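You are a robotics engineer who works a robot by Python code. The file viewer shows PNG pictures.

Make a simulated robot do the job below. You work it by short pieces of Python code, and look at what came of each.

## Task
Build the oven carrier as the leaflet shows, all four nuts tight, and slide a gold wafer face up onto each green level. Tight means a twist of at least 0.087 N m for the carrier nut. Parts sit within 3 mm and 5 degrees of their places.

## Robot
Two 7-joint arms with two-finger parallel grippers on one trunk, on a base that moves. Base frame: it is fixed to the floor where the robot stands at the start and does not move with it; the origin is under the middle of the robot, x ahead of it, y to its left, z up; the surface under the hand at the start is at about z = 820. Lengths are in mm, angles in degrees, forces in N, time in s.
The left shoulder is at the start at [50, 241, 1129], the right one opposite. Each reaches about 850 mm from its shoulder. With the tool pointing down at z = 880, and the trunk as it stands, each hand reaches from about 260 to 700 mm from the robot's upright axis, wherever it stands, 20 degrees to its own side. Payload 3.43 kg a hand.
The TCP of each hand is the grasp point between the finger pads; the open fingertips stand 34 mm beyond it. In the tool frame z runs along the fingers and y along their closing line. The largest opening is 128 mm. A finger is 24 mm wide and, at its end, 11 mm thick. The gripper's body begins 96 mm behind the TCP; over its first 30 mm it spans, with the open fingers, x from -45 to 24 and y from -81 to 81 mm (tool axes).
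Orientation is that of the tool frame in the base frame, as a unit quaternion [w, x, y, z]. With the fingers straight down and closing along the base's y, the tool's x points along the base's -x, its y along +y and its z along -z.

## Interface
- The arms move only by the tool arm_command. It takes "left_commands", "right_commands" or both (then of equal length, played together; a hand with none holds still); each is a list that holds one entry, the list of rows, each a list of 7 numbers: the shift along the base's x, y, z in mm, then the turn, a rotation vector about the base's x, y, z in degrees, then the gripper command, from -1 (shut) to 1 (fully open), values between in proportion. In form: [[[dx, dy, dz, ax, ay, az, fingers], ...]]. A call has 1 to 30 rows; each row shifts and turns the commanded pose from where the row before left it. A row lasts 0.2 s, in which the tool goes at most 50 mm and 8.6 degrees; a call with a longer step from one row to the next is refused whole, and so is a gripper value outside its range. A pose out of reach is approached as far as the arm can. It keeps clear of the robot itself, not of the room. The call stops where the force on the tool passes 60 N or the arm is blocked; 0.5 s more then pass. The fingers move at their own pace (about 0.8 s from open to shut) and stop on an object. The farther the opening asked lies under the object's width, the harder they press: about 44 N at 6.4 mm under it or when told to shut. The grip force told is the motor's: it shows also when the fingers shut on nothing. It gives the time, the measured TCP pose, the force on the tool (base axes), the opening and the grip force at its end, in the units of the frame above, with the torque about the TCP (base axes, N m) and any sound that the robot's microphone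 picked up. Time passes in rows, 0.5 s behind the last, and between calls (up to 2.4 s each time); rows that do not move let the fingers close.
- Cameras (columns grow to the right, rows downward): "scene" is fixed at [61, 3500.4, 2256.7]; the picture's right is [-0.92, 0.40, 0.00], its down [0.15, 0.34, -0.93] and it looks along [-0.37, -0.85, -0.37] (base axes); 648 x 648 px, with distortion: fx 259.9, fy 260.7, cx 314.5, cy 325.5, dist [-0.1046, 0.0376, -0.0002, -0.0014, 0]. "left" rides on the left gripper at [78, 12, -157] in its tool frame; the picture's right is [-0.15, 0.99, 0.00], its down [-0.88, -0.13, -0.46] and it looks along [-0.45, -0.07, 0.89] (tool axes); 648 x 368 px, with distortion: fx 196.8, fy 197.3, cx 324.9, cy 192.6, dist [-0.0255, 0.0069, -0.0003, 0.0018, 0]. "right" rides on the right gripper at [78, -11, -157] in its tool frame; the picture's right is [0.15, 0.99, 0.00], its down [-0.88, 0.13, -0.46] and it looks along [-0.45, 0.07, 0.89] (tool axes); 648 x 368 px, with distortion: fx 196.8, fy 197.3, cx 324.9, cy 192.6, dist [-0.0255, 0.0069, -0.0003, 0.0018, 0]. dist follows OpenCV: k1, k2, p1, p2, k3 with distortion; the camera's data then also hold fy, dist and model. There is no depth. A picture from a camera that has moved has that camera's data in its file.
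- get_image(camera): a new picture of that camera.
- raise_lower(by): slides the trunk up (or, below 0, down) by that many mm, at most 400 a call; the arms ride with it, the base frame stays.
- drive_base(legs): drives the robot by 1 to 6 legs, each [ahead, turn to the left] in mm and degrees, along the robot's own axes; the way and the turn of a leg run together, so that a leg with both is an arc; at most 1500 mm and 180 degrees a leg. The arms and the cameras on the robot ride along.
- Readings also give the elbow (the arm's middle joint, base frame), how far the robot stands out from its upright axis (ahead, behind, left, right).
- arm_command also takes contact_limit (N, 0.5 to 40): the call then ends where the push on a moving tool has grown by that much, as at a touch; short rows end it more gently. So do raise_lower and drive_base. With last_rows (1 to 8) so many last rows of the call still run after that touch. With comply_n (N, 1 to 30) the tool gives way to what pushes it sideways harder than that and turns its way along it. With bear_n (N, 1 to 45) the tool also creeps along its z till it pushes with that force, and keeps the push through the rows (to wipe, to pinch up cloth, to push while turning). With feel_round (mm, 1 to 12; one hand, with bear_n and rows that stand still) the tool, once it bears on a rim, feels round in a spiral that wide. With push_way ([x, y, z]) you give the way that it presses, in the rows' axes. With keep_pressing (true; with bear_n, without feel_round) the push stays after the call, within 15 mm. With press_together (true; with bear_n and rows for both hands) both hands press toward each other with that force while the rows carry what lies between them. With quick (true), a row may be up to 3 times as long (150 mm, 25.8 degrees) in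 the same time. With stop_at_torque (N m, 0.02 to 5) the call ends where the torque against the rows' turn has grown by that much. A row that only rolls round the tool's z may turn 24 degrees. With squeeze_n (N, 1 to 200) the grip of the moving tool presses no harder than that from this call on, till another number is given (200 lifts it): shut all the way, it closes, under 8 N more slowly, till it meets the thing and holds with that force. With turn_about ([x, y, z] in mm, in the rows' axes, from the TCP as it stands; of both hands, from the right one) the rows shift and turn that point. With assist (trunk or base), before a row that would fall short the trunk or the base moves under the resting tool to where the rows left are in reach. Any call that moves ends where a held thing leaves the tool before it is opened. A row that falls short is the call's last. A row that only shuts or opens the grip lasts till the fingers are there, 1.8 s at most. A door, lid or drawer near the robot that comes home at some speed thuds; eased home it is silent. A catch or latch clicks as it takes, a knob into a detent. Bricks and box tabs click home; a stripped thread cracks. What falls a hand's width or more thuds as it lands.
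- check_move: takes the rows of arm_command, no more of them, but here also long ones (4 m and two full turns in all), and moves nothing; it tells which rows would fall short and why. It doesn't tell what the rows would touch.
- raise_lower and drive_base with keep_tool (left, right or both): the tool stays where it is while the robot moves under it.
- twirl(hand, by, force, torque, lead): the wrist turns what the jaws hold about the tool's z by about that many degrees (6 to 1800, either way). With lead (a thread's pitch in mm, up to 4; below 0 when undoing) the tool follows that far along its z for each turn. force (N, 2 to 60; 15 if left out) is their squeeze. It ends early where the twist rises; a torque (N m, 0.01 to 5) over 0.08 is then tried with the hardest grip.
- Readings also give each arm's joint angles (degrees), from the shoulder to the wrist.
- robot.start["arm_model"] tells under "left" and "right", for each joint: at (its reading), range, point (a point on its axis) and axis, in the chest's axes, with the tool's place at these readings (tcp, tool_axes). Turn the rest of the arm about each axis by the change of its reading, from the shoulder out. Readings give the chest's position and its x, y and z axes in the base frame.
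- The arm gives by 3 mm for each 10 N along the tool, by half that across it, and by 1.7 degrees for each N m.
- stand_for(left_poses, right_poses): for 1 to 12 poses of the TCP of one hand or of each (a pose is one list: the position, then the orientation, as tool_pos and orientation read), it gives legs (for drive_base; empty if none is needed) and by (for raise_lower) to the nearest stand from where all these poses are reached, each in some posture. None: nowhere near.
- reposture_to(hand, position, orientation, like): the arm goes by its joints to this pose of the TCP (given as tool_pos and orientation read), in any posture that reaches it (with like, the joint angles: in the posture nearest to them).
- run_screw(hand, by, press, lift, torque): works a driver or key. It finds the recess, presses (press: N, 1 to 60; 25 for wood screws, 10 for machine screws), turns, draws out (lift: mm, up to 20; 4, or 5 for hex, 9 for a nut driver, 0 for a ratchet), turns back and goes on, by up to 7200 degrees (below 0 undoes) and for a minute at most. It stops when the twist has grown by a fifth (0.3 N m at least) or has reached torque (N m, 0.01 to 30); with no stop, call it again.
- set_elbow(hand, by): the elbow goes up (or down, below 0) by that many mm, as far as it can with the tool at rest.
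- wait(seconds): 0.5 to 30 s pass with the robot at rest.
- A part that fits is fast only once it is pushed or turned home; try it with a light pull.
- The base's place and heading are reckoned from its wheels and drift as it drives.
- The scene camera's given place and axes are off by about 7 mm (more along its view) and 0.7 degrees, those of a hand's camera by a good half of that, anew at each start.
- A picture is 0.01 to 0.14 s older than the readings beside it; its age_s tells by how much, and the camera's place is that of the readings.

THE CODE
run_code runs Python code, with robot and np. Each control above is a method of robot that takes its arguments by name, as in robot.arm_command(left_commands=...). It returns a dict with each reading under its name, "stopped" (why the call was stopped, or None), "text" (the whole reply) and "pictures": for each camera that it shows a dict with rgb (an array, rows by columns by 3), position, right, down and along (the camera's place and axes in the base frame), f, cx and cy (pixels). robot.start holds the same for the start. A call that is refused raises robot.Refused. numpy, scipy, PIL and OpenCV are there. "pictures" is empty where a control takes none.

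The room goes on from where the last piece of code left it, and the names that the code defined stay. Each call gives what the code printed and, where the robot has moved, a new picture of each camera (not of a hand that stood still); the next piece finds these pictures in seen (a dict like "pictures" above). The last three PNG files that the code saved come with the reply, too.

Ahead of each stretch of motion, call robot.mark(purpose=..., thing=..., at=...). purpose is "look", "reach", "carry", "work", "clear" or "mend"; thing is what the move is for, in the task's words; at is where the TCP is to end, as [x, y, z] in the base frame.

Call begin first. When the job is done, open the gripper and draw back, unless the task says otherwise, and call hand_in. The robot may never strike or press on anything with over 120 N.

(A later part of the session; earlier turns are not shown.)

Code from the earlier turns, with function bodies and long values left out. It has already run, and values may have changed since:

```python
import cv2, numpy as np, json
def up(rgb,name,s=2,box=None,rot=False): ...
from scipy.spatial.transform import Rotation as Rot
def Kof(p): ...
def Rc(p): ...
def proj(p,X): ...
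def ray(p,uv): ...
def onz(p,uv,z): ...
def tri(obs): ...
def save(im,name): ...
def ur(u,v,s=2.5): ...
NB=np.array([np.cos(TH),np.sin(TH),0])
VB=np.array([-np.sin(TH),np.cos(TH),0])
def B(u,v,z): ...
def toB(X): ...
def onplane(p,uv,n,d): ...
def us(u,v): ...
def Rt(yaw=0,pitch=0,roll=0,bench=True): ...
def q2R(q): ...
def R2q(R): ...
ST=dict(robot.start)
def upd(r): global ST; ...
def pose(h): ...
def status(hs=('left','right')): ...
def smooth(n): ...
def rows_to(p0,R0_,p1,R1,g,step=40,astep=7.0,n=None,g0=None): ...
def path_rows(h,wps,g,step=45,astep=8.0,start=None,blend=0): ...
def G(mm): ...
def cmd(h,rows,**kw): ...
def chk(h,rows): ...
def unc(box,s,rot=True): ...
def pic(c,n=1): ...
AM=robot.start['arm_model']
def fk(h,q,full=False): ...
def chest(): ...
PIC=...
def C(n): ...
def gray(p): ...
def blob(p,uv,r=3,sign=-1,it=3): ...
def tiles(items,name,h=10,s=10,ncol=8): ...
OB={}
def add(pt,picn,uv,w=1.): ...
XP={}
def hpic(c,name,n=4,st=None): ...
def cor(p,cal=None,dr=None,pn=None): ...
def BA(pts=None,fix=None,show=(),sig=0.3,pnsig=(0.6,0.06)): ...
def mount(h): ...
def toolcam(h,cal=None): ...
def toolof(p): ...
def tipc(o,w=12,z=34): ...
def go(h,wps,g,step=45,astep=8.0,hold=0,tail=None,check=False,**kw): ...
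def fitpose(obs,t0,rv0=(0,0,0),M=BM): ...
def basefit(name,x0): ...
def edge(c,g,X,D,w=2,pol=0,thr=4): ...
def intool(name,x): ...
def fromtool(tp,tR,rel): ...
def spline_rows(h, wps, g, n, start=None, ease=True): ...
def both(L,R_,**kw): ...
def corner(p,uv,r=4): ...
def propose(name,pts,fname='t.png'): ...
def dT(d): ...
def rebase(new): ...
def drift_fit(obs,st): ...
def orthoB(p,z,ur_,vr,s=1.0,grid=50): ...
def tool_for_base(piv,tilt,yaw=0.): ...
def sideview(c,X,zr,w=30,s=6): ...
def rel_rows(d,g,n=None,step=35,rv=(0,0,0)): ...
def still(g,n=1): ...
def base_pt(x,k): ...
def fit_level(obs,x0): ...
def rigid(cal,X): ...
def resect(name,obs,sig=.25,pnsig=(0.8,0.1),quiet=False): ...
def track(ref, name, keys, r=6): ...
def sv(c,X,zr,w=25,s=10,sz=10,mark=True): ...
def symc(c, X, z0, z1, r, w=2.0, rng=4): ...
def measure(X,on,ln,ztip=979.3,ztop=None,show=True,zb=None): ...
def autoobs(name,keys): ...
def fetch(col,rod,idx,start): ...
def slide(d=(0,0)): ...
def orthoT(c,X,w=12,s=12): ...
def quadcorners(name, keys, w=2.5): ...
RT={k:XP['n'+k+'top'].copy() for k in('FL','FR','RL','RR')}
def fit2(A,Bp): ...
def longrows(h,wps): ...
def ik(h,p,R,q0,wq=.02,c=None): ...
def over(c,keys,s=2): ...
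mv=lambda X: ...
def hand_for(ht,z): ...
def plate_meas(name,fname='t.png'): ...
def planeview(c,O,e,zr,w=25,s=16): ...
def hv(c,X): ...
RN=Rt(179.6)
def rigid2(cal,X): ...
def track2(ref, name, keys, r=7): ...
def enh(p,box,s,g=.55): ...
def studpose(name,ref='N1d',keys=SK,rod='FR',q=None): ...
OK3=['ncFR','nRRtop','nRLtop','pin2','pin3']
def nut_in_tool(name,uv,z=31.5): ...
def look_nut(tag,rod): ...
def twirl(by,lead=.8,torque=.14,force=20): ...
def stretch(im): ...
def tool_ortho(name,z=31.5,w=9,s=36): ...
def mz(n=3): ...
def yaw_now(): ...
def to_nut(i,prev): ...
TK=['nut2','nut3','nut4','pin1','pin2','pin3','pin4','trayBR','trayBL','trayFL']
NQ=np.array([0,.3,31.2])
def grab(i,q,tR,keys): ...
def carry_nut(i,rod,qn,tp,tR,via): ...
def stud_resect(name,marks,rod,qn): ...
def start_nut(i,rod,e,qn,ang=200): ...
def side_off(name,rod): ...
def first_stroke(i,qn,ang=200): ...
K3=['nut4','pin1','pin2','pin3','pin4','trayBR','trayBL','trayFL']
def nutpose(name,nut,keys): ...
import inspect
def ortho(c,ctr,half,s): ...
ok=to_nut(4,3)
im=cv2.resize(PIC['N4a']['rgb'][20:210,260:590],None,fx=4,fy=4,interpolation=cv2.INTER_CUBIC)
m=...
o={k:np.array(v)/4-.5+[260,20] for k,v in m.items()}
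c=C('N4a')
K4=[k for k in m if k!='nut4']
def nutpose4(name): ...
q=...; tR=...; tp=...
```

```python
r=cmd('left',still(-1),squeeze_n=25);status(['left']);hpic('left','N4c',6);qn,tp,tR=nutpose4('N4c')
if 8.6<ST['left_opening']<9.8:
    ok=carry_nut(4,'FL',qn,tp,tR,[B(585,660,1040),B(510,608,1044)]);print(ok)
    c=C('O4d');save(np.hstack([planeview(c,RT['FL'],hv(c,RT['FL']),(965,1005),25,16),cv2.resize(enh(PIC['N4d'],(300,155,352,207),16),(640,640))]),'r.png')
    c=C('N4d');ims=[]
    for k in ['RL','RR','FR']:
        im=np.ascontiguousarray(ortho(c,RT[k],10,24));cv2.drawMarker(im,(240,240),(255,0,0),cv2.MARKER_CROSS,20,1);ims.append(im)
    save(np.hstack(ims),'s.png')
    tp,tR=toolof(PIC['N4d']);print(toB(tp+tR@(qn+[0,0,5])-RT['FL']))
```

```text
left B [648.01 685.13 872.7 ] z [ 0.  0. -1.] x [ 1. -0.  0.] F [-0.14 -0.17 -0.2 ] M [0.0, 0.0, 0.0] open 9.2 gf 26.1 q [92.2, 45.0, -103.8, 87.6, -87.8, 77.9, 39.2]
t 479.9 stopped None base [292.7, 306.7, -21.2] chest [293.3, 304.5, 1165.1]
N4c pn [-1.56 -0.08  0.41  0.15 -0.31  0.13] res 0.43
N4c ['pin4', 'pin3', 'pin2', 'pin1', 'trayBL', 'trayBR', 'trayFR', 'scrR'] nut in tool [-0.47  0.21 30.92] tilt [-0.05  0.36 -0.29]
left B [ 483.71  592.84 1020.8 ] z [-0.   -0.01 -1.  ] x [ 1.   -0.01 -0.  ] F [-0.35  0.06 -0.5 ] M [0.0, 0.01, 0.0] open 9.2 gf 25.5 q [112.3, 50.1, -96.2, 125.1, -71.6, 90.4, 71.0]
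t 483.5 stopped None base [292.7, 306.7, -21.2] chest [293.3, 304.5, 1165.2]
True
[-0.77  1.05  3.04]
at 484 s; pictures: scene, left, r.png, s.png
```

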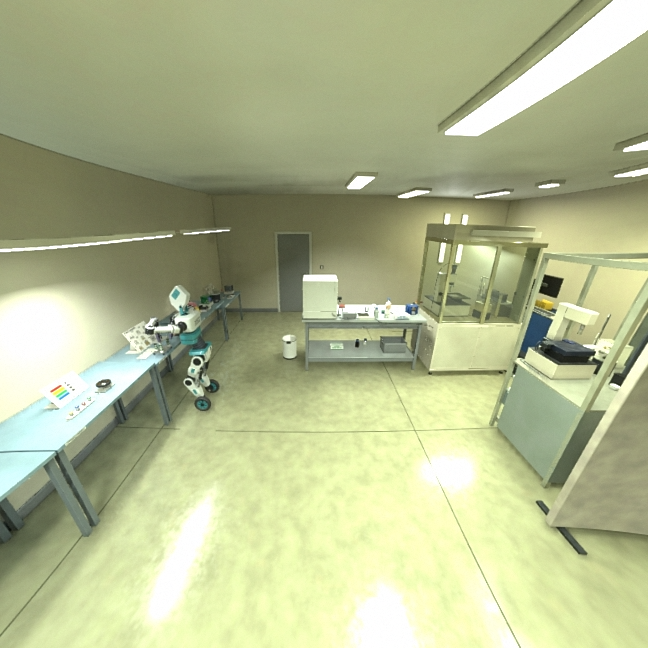

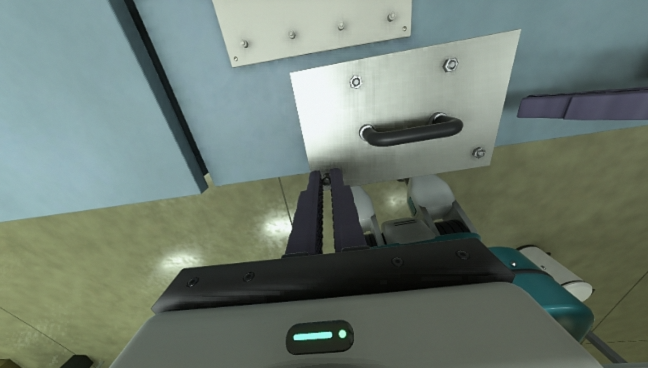

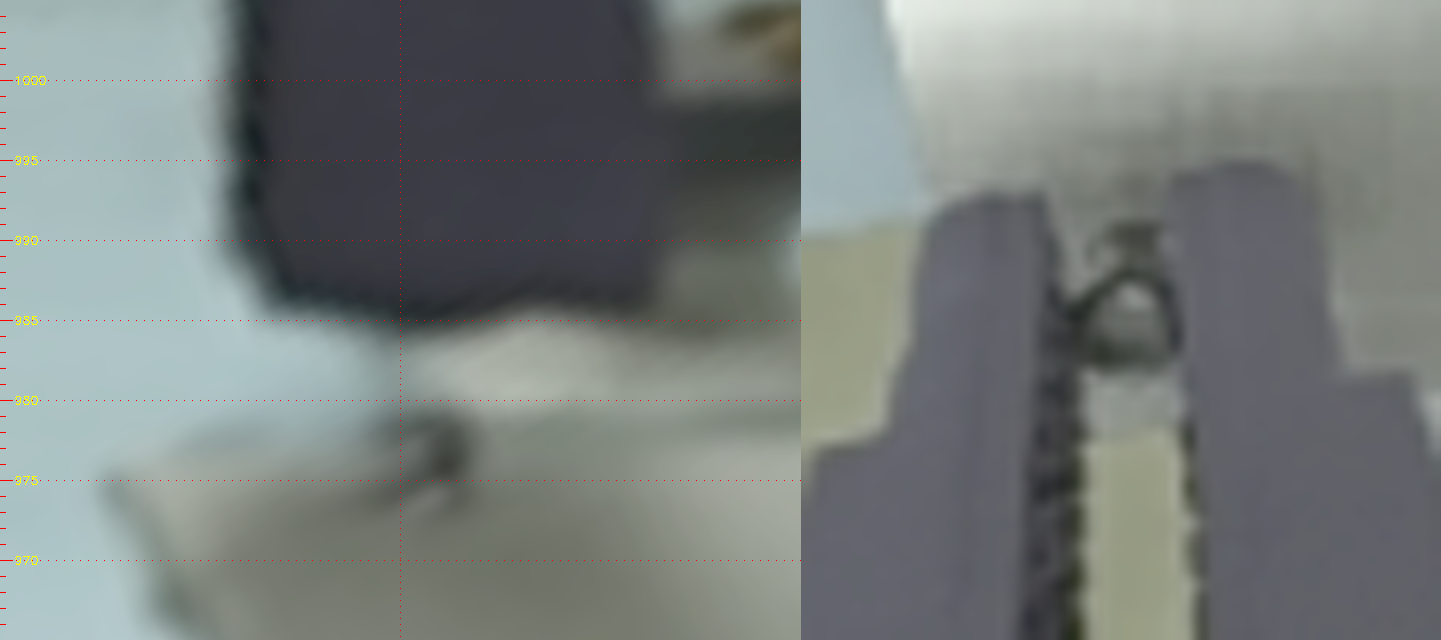

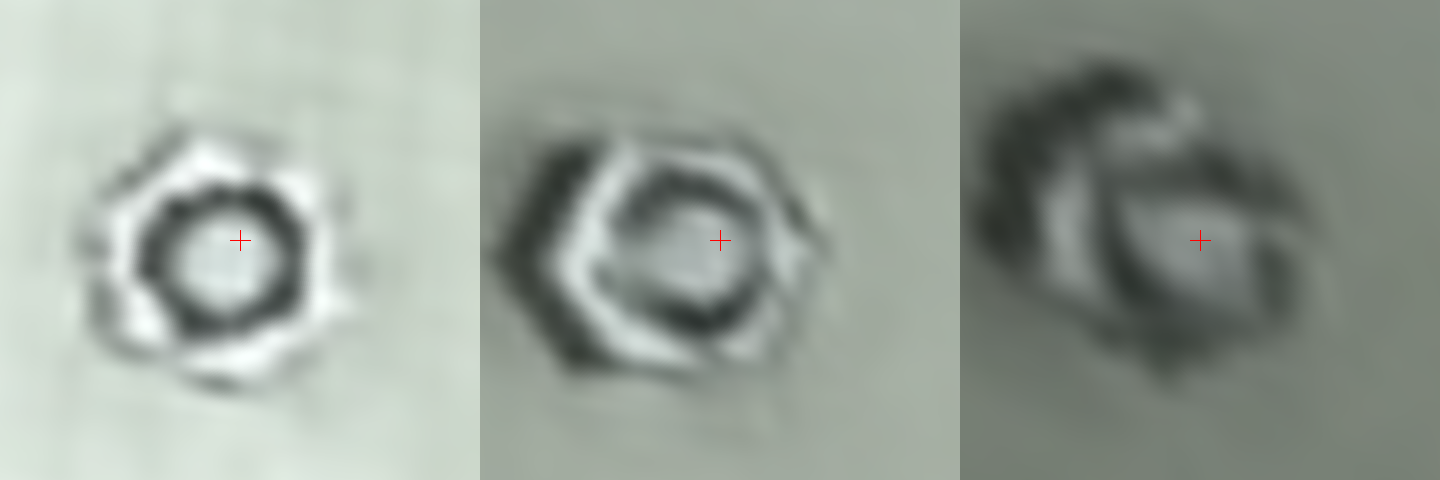

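```python
PIC['N4d']['pn']=np.zeros(6);c=C('N4d');o={}
for k,(a,b) in {'RL':(176,212),'RR':(167,202),'FR':(182,204)}.items():
    o['n'+k+'top']=proj(c,RT[k]-(a-192)/24*VB-(b-192)/24*NB);add('n'+k+'top','N4d',o['n'+k+'top'],1)
print({k:toB(XP[k]) for k in o},{k:toB(v) for k,v in RT.items()})
resect('N4d',o,sig=.15);tp,tR=toolof(PIC['N4d']);print(toB(tp),toB(pose('left')[0]),toB(tp+tR@(qn+[0,0,5])-RT['FL']),Rot.from_matrix(RN@tR.T).as_rotvec(degrees=True))
c=C('N4d');print({k:v-proj(c,XP[k]) for k,v in o.items()})
im=np.ascontiguousarray(ortho(c,RT['FL'],10,24));cv2.drawMarker(im,(240,240),(255,0,0),cv2.MARKER_CROSS,20,1)
resect('O4d',track('O15','O4d',[k for k in OK3 if k!='nFLtop']))
c=C('O4d');print(toB(hv(c,RT['FL'])))
save(np.hstack([planeview(c,RT['FL'],hv(c,RT['FL']),(965,1005),25,16),cv2.resize(im,(640,640))]),'r.png')
```

```text
{'nRLtop': array([570.52, 551.05, 978.83]), 'nRRtop': array([571.28, 467.19, 979.29]), 'nFRtop': array([484.98, 426.36, 978.87])} {'FL': array([483.38, 590.58, 978.87]), 'FR': array([484.98, 426.36, 978.87]), 'RL': array([570.52, 551.05, 978.83]), 'RR': array([571.28, 467.19, 979.29])}
N4d pn [ 0.25 -0.83  0.14 -0.04 -0.07 -0.14] res 0.27
[ 484.05  591.72 1017.85] [ 483.71  592.84 1020.8 ] [0.09 0.55 3.07] [ 0.49 -0.4   0.4 ]
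{'nRLtop': array([0.07, 0.08]), 'nRRtop': array([-0.27, -0.13]), 'nFRtop': array([0.09, 0.05])}
O4d pn [-1.99  0.16  0.5   0.07 -0.19  0.12] res 0.5
[ 0.99 -0.14  0.  ]
at 484 s; pictures: r.png
```

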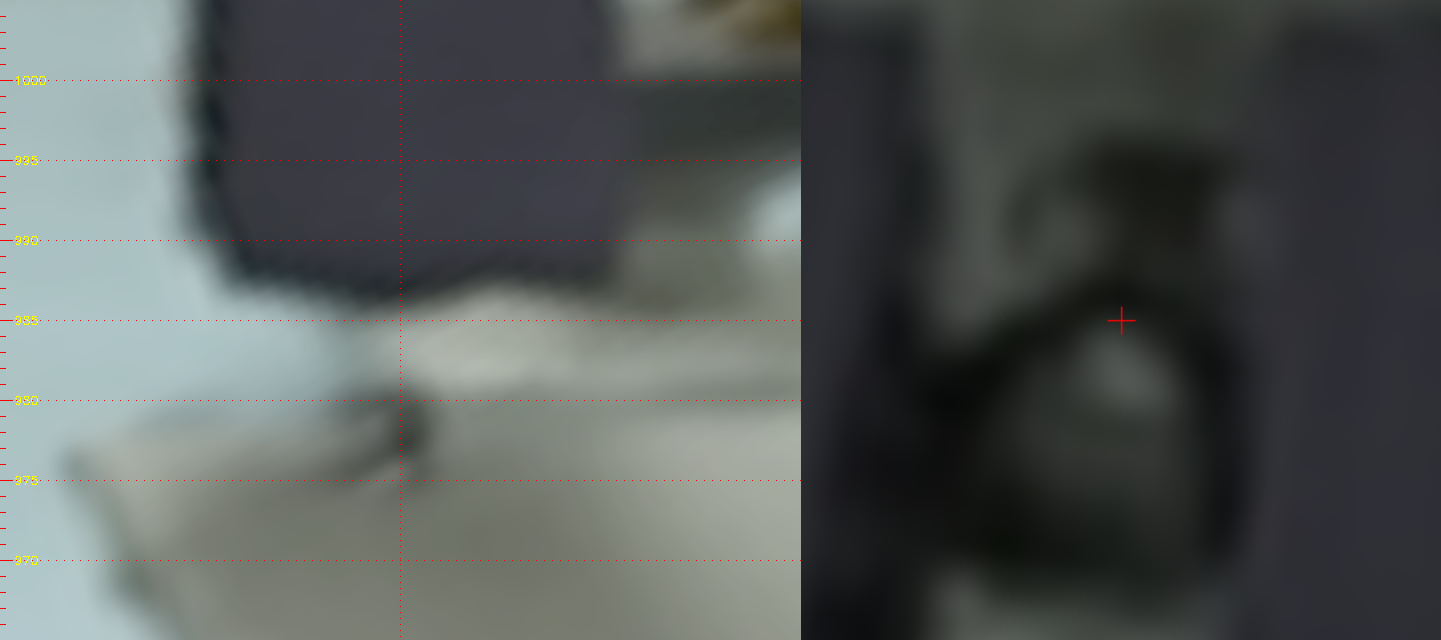

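```python
p,R=pose('left')
robot.mark(purpose='carry',thing='nut 4 onto its rod',at=list(map(float,p-[0,0,7.5])))
rows=[[*map(float,B(-0.3,-0.8,-1.2)),0,0,0,-1]]+[[0,0,-1,0,0,0,-1]]*12
r=cmd('left',rows,contact_limit=3);status(['left'])
hpic('left','N4e',6);hpic('right','O4e',6)
o=track2('N4d','N4e',['nRLtop','nRRtop','nFRtop'],6);print(o)
if len(o)>=2:
    resect('N4e',o,sig=.15);tp,tR=toolof(PIC['N4e']);print(toB(tp),toB(tp+tR@(qn+[0,0,5])-RT['FL']))
c=C('O4e');save(np.hstack([planeview(c,RT['FL'],hv(c,RT['FL']),(965,1005),25,16),cv2.resize(enh(PIC['N4e'],(300,155,352,207),16),(640,640))]),'r.png')
```

```text
STOPPED stopped in row 8 (left hand): the force on the tool changed by as much as was asked; the commanded pose now lies on the row's line, as far along as the tool got
left B [ 485.35  591.59 1012.7 ] z [-0.   -0.01 -1.  ] x [ 1.   -0.01 -0.  ] F [0.7  0.64 0.1 ] M [0.0, 0.01, -0.01] open 9.2 gf 25.7 q [111.6, 50.0, -96.6, 125.5, -72.5, 89.8, 71.3]
t 485.7 stopped stopped in row 8 (left hand): the force on the tool changed by as much as was asked; the commanded pose now lies on the row's line, as far along as the tool got base [292.7, 306.7, -21.2] chest [293.3, 304.5, 1165.2]
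{'nRLtop': array([355.79,  81.7 ]), 'nRRtop': array([455.08,  63.41]), 'nFRtop': array([483.56, 155.12])}
N4e pn [-1.24 -0.55 -0.22 -0.02 -0.02 -0.25] res 0.22
[ 484.32  591.05 1011.85] [ 0.37 -0.11 -2.94]
at 486 s; pictures: scene, left, r.png
```

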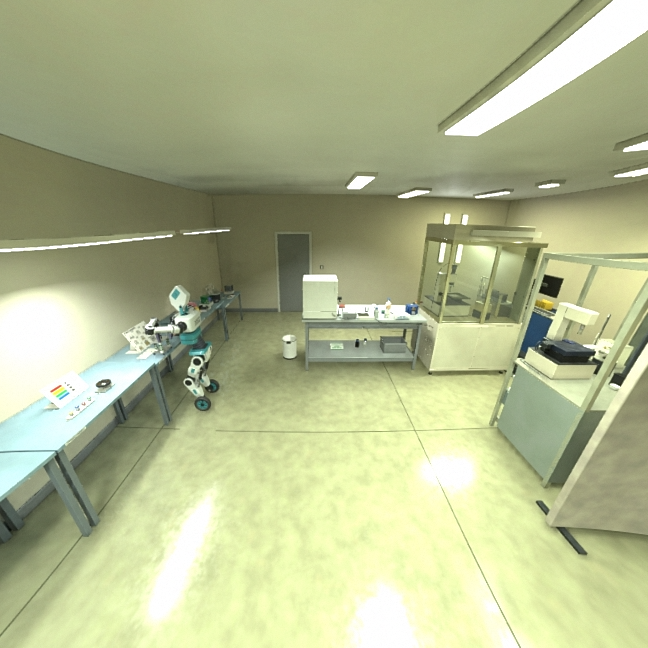

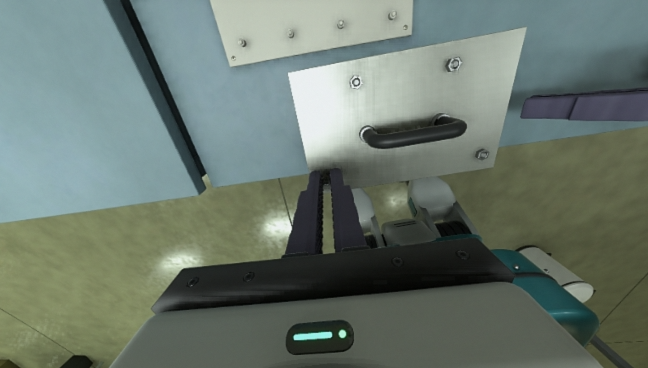

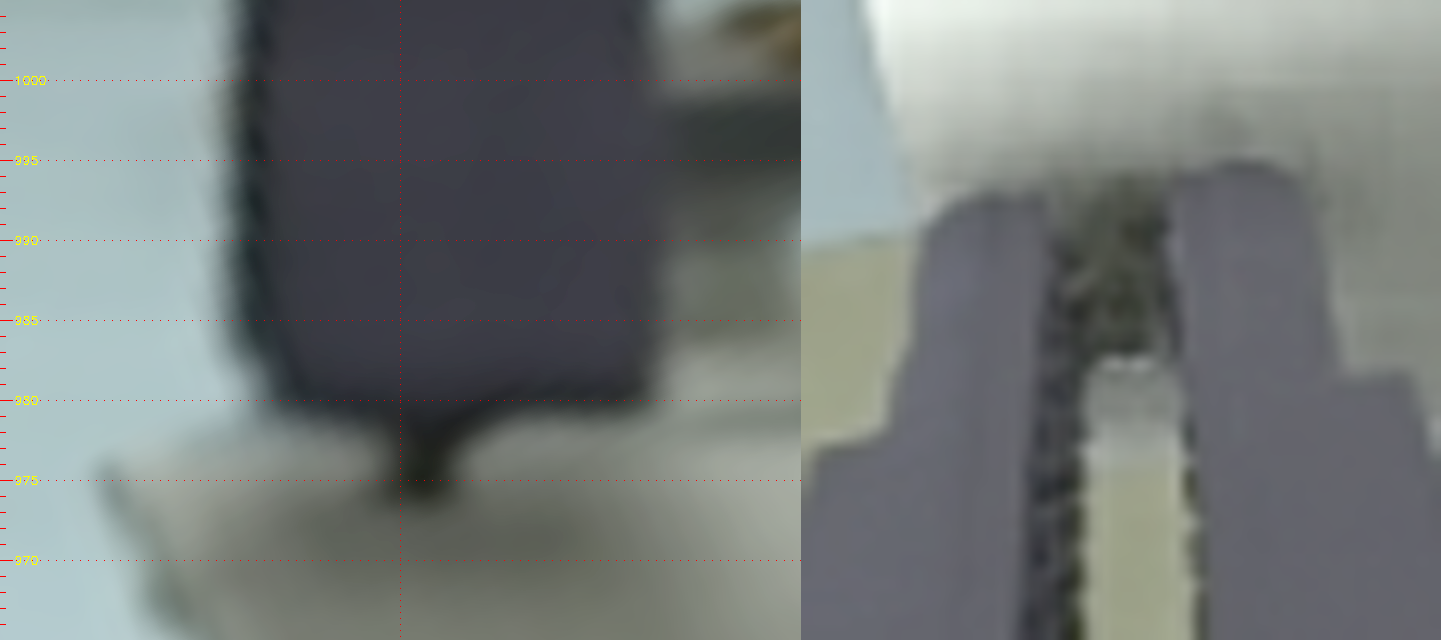

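```python
ok=first_stroke(4,qn);print(ok)
if ok:
    r=twirl(1800,lead=.7,torque=.17)
look_nut('4h','FL')
```

```text
left B [ 481.46  592.51 1013.7 ] z [ 0.01  0.01 -1.  ] x [-0.93  0.36 -0.01] F [-1.72  3.18  2.7 ] M [0.08, 0.05, 0.02] open 9.2 gf 25.7 q [94.1, 48.7, -76.9, 126.3, -78.6, 101.7, -124.9]
t 488.6 stopped None base [292.7, 306.7, -21.2] chest [293.0, 304.8, 1165.2]
[-1.04, 3.62, 2.9]
True
['clock: 551.5', 'fingers rolled: 1110.0', 'strokes: 7']
left B [ 482.67  591.73 1009.9 ] z [-0. -0. -1.] x [-0.62  0.79 -0.  ] F [ 0.17  0.62 -0.1 ] M [-0.01, 0.02, 0.01] open 16.1 gf 0.1 q [75.1, 43.6, -56.1, 126.1, -85.0, 115.1, -154.2]
t 551.5 stopped None base [292.7, 306.7, -21.2] chest [292.1, 304.8, 1166.4]
O4h pn [-2.04  0.3   0.67  0.09 -0.14  0.1 ] res 0.43
at 551 s; pictures: scene, left, r.png
```

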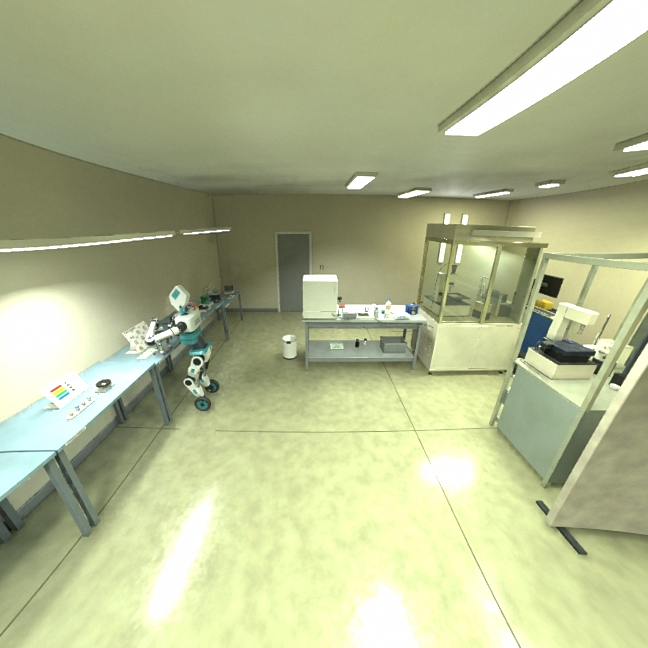

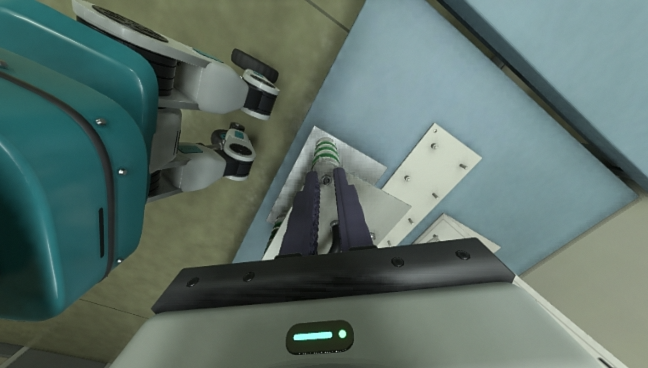

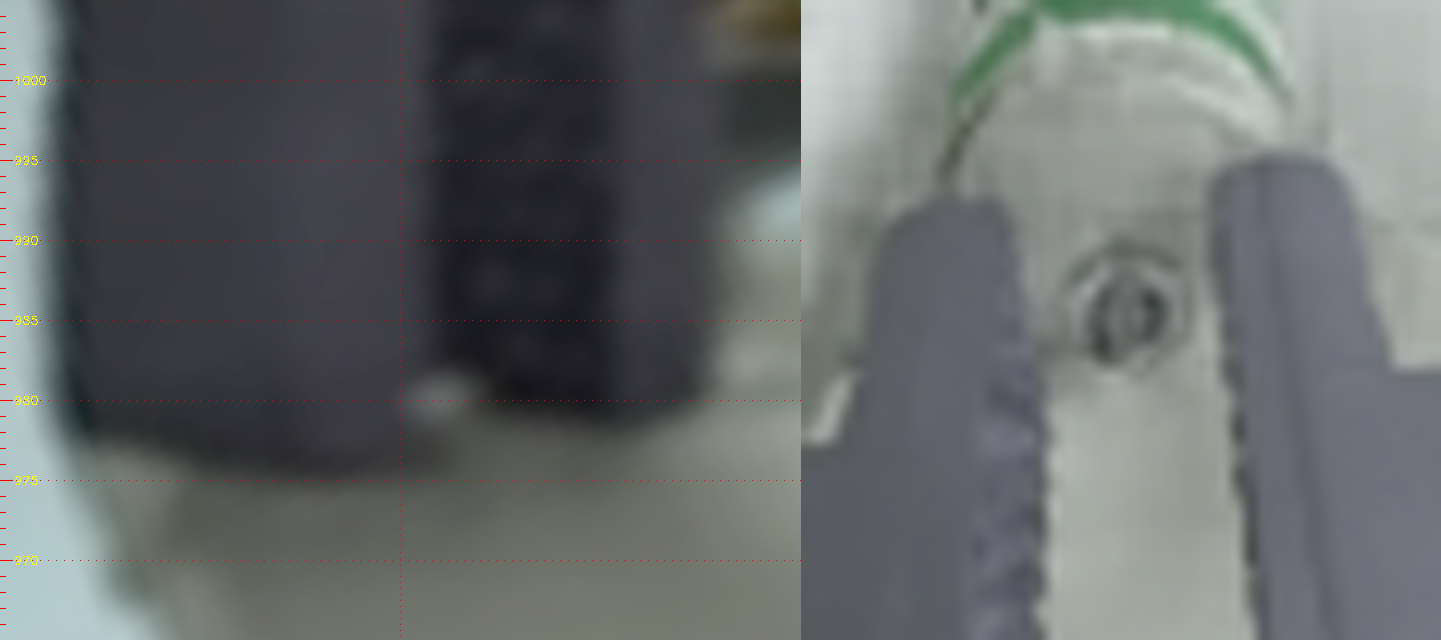

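```python
r=twirl(720,lead=.7,torque=.17)
look_nut('4i','FL')
```

```text
['clock: 576.0', 'fingers rolled: 130.0', 'strokes: 3', 'stopped: it turns too hard, or the strokes slip, at about 0.14 N m']
left B [ 482.94  591.62 1008.1 ] z [-0. -0. -1.] x [-0.93  0.36  0.  ] F [0.1  0.26 0.2 ] M [0.01, 0.01, 0.01] open 16.5 gf 0.0 q [74.1, 43.1, -55.2, 126.1, -85.4, 116.0, -123.2]
t 576.0 stopped it turns too hard, or the strokes slip, at about 0.14 N m base [292.7, 306.7, -21.2] chest [292.1, 304.8, 1166.4]
O4i pn [-0.16  0.89  0.51  0.1  -0.05  0.11] res 0.39
at 576 s; pictures: scene, left, r.png
```

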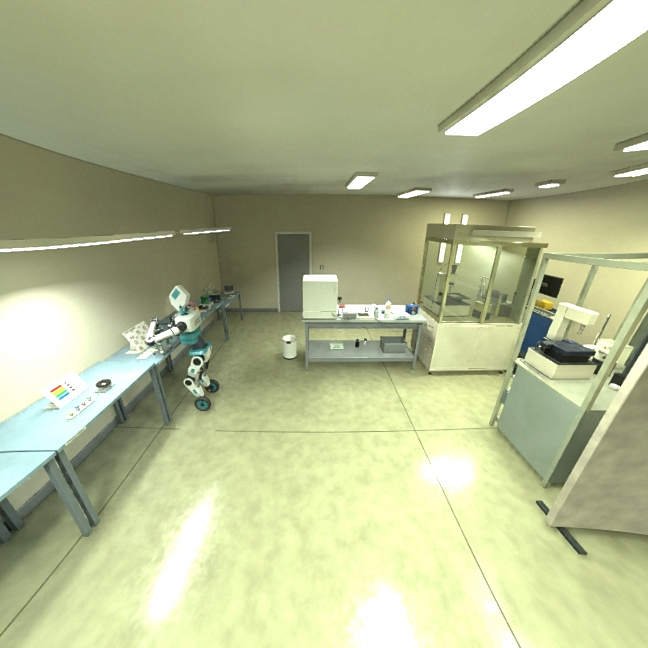

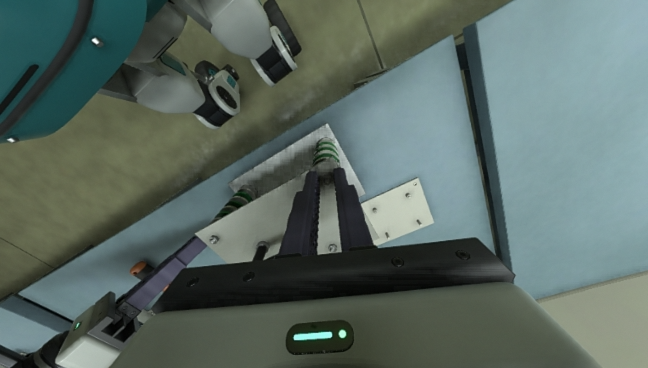

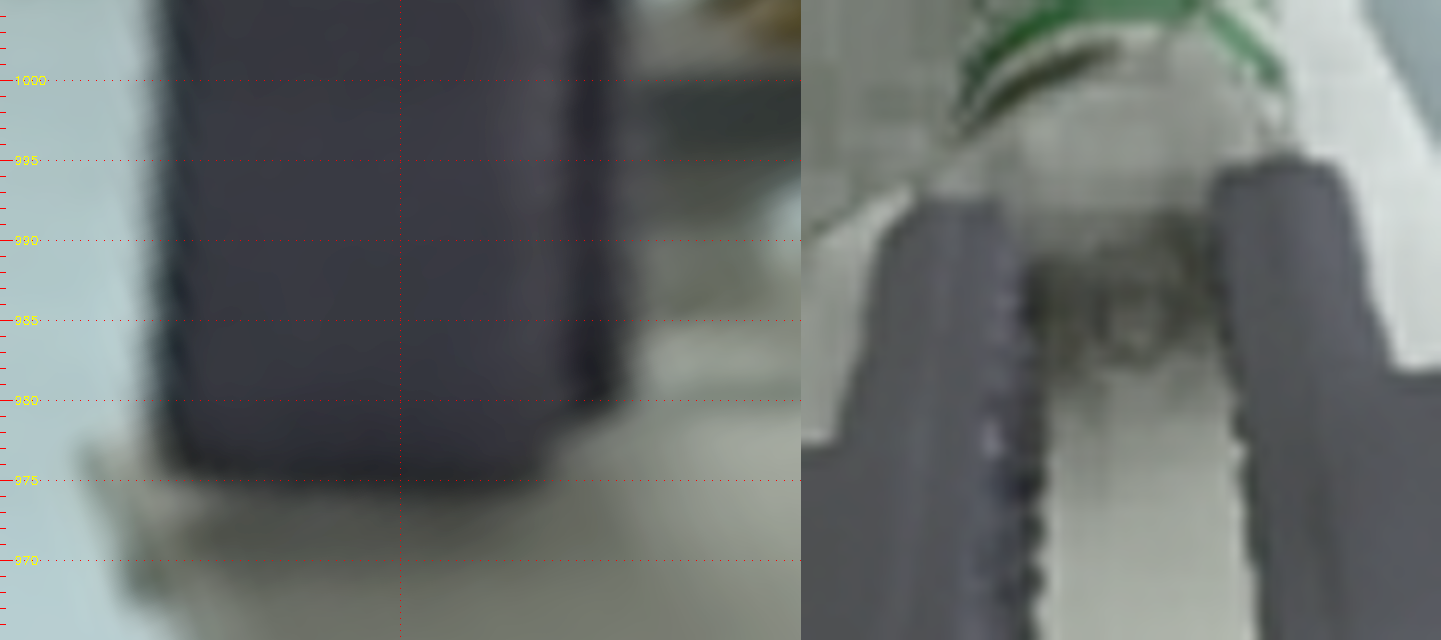

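```python
ctr=B(600,-225,935);L=[]
for n in PIC:
    try:
        c=C(n);x=proj(c,ctr);d=ctr-c['position'] if 'position' in c else None
        dep=d@c['along']
        if dep>0 and 0<x[0]<648 and 0<x[1]<368: L.append((round(float(np.linalg.norm(d))),n,np.round(x),np.round(toB(c['position']))))
    except Exception as ex: pass
for l in sorted(L,key=lambda a:a[0])[:25]: print(l)
print(C('N4i').keys(), PIC['N4i'].keys())
```

```text
(432, 'R5', array([230.,  40.]), array([ 521.,  -60., 1326.]))
(440, 'AR', array([281., 162.]), array([ 453., -149., 1343.]))
(440, 'R1', array([281., 162.]), array([ 454., -150., 1343.]))
(521, 'P0R', array([202., 178.]), array([ 311.,  -78., 1343.]))
(540, 'AL', array([ 90., 112.]), array([ 632.,  179., 1291.]))
(676, 'R6', array([ 4., 33.]), array([ 460.,  307., 1327.]))
(680, 'P0L', array([ 31., 160.]), array([ 344.,  294., 1292.]))
(778, 'N2k', array([ 51., 323.]), array([ 499.,  509., 1171.]))
(779, 'N2j', array([ 54., 320.]), array([ 498.,  509., 1173.]))
(858, 'N3f', array([ 34., 336.]), array([ 495.,  592., 1174.]))
(908, 'N4i', array([ 61., 359.]), array([ 409.,  630., 1170.]))
dict_keys(['position', 'right', 'down', 'along', 'f', 'cx', 'cy', 'fy', 'dist', 'model', 'age_s', 'rgb', 'tp', 'tR', 'open', 'base', 'cam', 'st']) dict_keys(['position', 'right', 'down', 'along', 'f', 'cx', 'cy', 'fy', 'dist', 'model', 'age_s', 'rgb', 'tp', 'tR', 'open', 'base', 'cam', 'st'])
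at 576 s; pictures: none, as the robot has not moved
```

```python
ims=[]
for n in ['R5','AR','P0R','AL']:
    c=C(n);x=proj(c,B(640,-225,935));x0=int(np.clip(x[0]-75,0,648-150));y0=int(np.clip(x[1]-60,0,368-120))
    ims.append(cv2.resize(c['rgb'][y0:y0+120,x0:x0+150].astype(np.uint8),None,fx=5,fy=5,interpolation=cv2.INTER_CUBIC)[::-1,::-1])
save(np.vstack([np.hstack(ims[:2]),np.hstack(ims[2:])]),'r.png')
for h in ['left','right']: print(h,np.round(AM[h]['range']),np.round(AM[h]['point']))
print({k:v for k,v in ST.items() if k not in('text','pictures')})
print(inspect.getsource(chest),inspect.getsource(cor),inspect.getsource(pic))
print([k for k in XP]);print([k for k in PIC])
```

```text
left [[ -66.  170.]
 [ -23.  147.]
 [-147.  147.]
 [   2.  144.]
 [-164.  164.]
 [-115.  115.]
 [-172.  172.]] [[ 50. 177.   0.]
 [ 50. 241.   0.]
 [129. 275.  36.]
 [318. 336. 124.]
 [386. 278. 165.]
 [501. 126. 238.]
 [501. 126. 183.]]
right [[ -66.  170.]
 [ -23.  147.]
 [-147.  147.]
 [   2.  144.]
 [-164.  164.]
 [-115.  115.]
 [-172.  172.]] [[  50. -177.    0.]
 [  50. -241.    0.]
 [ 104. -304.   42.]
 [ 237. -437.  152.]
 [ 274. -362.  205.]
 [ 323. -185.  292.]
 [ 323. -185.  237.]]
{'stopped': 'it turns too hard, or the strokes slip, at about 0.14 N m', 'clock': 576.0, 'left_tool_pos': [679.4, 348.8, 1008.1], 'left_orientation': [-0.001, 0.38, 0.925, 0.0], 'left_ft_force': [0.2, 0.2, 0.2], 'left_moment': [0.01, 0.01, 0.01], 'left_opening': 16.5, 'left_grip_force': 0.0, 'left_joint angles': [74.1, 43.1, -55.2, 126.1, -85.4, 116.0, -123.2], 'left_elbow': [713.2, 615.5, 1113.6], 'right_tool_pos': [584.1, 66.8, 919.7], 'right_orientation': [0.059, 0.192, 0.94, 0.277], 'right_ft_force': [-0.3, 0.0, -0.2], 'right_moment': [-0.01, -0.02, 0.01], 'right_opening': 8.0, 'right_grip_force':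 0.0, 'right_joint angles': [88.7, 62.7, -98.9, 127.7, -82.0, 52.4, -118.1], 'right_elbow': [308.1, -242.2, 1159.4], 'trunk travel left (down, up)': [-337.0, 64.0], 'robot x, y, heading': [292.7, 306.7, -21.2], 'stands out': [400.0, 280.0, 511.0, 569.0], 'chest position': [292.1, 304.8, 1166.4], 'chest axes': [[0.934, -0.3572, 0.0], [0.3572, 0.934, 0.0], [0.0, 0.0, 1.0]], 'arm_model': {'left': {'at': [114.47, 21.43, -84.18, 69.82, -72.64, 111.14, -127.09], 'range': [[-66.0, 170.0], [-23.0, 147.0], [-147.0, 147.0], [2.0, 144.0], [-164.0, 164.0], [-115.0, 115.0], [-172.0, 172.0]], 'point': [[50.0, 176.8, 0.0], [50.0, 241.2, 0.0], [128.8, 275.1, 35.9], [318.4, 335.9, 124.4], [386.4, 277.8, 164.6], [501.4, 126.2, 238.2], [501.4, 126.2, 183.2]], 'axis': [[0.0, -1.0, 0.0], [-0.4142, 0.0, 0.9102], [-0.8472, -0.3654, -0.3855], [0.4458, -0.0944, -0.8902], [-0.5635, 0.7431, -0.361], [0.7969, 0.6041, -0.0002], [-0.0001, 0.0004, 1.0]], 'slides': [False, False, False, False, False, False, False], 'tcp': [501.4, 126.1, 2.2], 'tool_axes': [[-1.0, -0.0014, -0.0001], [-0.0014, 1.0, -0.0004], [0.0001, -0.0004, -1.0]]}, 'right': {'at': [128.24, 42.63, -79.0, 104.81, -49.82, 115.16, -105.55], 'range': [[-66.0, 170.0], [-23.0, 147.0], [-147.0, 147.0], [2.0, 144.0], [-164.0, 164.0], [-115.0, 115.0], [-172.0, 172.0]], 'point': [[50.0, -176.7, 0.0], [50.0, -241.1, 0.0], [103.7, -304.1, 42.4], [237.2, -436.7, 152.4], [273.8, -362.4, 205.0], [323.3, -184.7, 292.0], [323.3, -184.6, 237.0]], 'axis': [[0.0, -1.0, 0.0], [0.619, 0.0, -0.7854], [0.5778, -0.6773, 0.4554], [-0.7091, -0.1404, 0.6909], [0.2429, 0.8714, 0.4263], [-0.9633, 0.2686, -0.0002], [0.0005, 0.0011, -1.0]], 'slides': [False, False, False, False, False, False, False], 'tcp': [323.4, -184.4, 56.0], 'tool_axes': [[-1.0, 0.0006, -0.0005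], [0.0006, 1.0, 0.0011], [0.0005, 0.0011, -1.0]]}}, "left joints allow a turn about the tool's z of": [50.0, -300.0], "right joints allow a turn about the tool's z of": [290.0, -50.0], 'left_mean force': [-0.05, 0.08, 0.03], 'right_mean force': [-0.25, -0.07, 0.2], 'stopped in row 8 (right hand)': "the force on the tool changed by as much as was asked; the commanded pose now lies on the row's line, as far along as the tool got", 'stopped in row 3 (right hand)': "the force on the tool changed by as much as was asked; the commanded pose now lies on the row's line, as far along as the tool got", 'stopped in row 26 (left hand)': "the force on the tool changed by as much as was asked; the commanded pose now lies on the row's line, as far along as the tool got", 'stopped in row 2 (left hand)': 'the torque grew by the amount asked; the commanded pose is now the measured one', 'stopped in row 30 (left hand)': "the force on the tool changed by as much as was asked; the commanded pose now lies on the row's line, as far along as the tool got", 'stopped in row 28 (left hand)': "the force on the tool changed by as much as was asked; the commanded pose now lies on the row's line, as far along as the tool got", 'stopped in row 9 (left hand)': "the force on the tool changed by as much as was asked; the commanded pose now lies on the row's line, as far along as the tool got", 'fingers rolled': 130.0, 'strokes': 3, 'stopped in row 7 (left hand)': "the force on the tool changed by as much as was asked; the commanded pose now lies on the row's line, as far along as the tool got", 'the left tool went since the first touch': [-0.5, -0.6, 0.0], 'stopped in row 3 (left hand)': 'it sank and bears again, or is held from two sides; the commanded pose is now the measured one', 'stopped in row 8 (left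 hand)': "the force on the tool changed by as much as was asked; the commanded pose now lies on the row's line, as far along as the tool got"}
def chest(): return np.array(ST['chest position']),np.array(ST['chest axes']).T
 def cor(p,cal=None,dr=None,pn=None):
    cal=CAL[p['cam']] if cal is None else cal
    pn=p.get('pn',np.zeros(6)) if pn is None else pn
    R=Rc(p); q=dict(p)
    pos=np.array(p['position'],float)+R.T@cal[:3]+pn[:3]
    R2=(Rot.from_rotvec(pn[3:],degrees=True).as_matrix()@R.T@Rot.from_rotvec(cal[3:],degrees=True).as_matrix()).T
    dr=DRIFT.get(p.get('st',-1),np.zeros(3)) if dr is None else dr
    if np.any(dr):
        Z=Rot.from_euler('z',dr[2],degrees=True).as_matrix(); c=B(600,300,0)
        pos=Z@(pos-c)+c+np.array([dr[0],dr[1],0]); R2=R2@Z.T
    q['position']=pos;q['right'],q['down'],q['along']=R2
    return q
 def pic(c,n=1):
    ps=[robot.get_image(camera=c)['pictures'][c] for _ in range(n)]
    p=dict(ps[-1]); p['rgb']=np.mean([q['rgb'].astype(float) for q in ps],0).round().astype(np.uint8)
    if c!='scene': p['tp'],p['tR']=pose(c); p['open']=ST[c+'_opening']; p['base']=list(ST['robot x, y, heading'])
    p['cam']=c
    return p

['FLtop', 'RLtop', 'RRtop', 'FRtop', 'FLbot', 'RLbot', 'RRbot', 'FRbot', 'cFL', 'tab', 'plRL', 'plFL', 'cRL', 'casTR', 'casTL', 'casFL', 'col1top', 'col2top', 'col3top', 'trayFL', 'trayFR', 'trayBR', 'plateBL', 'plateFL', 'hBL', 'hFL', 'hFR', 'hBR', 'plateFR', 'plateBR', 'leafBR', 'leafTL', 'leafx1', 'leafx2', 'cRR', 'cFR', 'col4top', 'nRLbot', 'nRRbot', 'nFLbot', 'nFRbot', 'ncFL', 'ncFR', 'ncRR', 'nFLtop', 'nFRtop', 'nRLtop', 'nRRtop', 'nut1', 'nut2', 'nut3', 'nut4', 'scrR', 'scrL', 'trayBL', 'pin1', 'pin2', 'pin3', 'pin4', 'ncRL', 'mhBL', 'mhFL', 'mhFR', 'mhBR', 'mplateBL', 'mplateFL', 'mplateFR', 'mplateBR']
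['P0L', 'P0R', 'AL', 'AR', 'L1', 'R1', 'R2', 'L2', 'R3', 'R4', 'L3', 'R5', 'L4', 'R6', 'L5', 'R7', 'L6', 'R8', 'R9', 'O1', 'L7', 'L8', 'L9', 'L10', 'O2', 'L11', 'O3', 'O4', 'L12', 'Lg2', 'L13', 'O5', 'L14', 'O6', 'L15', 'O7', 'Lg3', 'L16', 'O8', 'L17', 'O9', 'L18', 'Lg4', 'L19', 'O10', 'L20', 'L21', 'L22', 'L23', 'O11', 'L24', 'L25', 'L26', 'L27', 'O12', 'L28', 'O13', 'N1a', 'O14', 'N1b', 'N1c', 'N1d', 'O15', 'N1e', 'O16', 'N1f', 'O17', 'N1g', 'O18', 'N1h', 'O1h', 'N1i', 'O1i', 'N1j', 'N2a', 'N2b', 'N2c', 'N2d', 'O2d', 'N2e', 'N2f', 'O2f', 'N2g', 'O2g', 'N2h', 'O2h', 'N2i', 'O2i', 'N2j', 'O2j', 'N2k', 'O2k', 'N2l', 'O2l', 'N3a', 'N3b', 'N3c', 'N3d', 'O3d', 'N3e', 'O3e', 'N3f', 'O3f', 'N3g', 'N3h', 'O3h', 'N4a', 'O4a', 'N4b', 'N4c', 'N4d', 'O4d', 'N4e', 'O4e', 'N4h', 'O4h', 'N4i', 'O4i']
at 576 s; pictures: r.png
```

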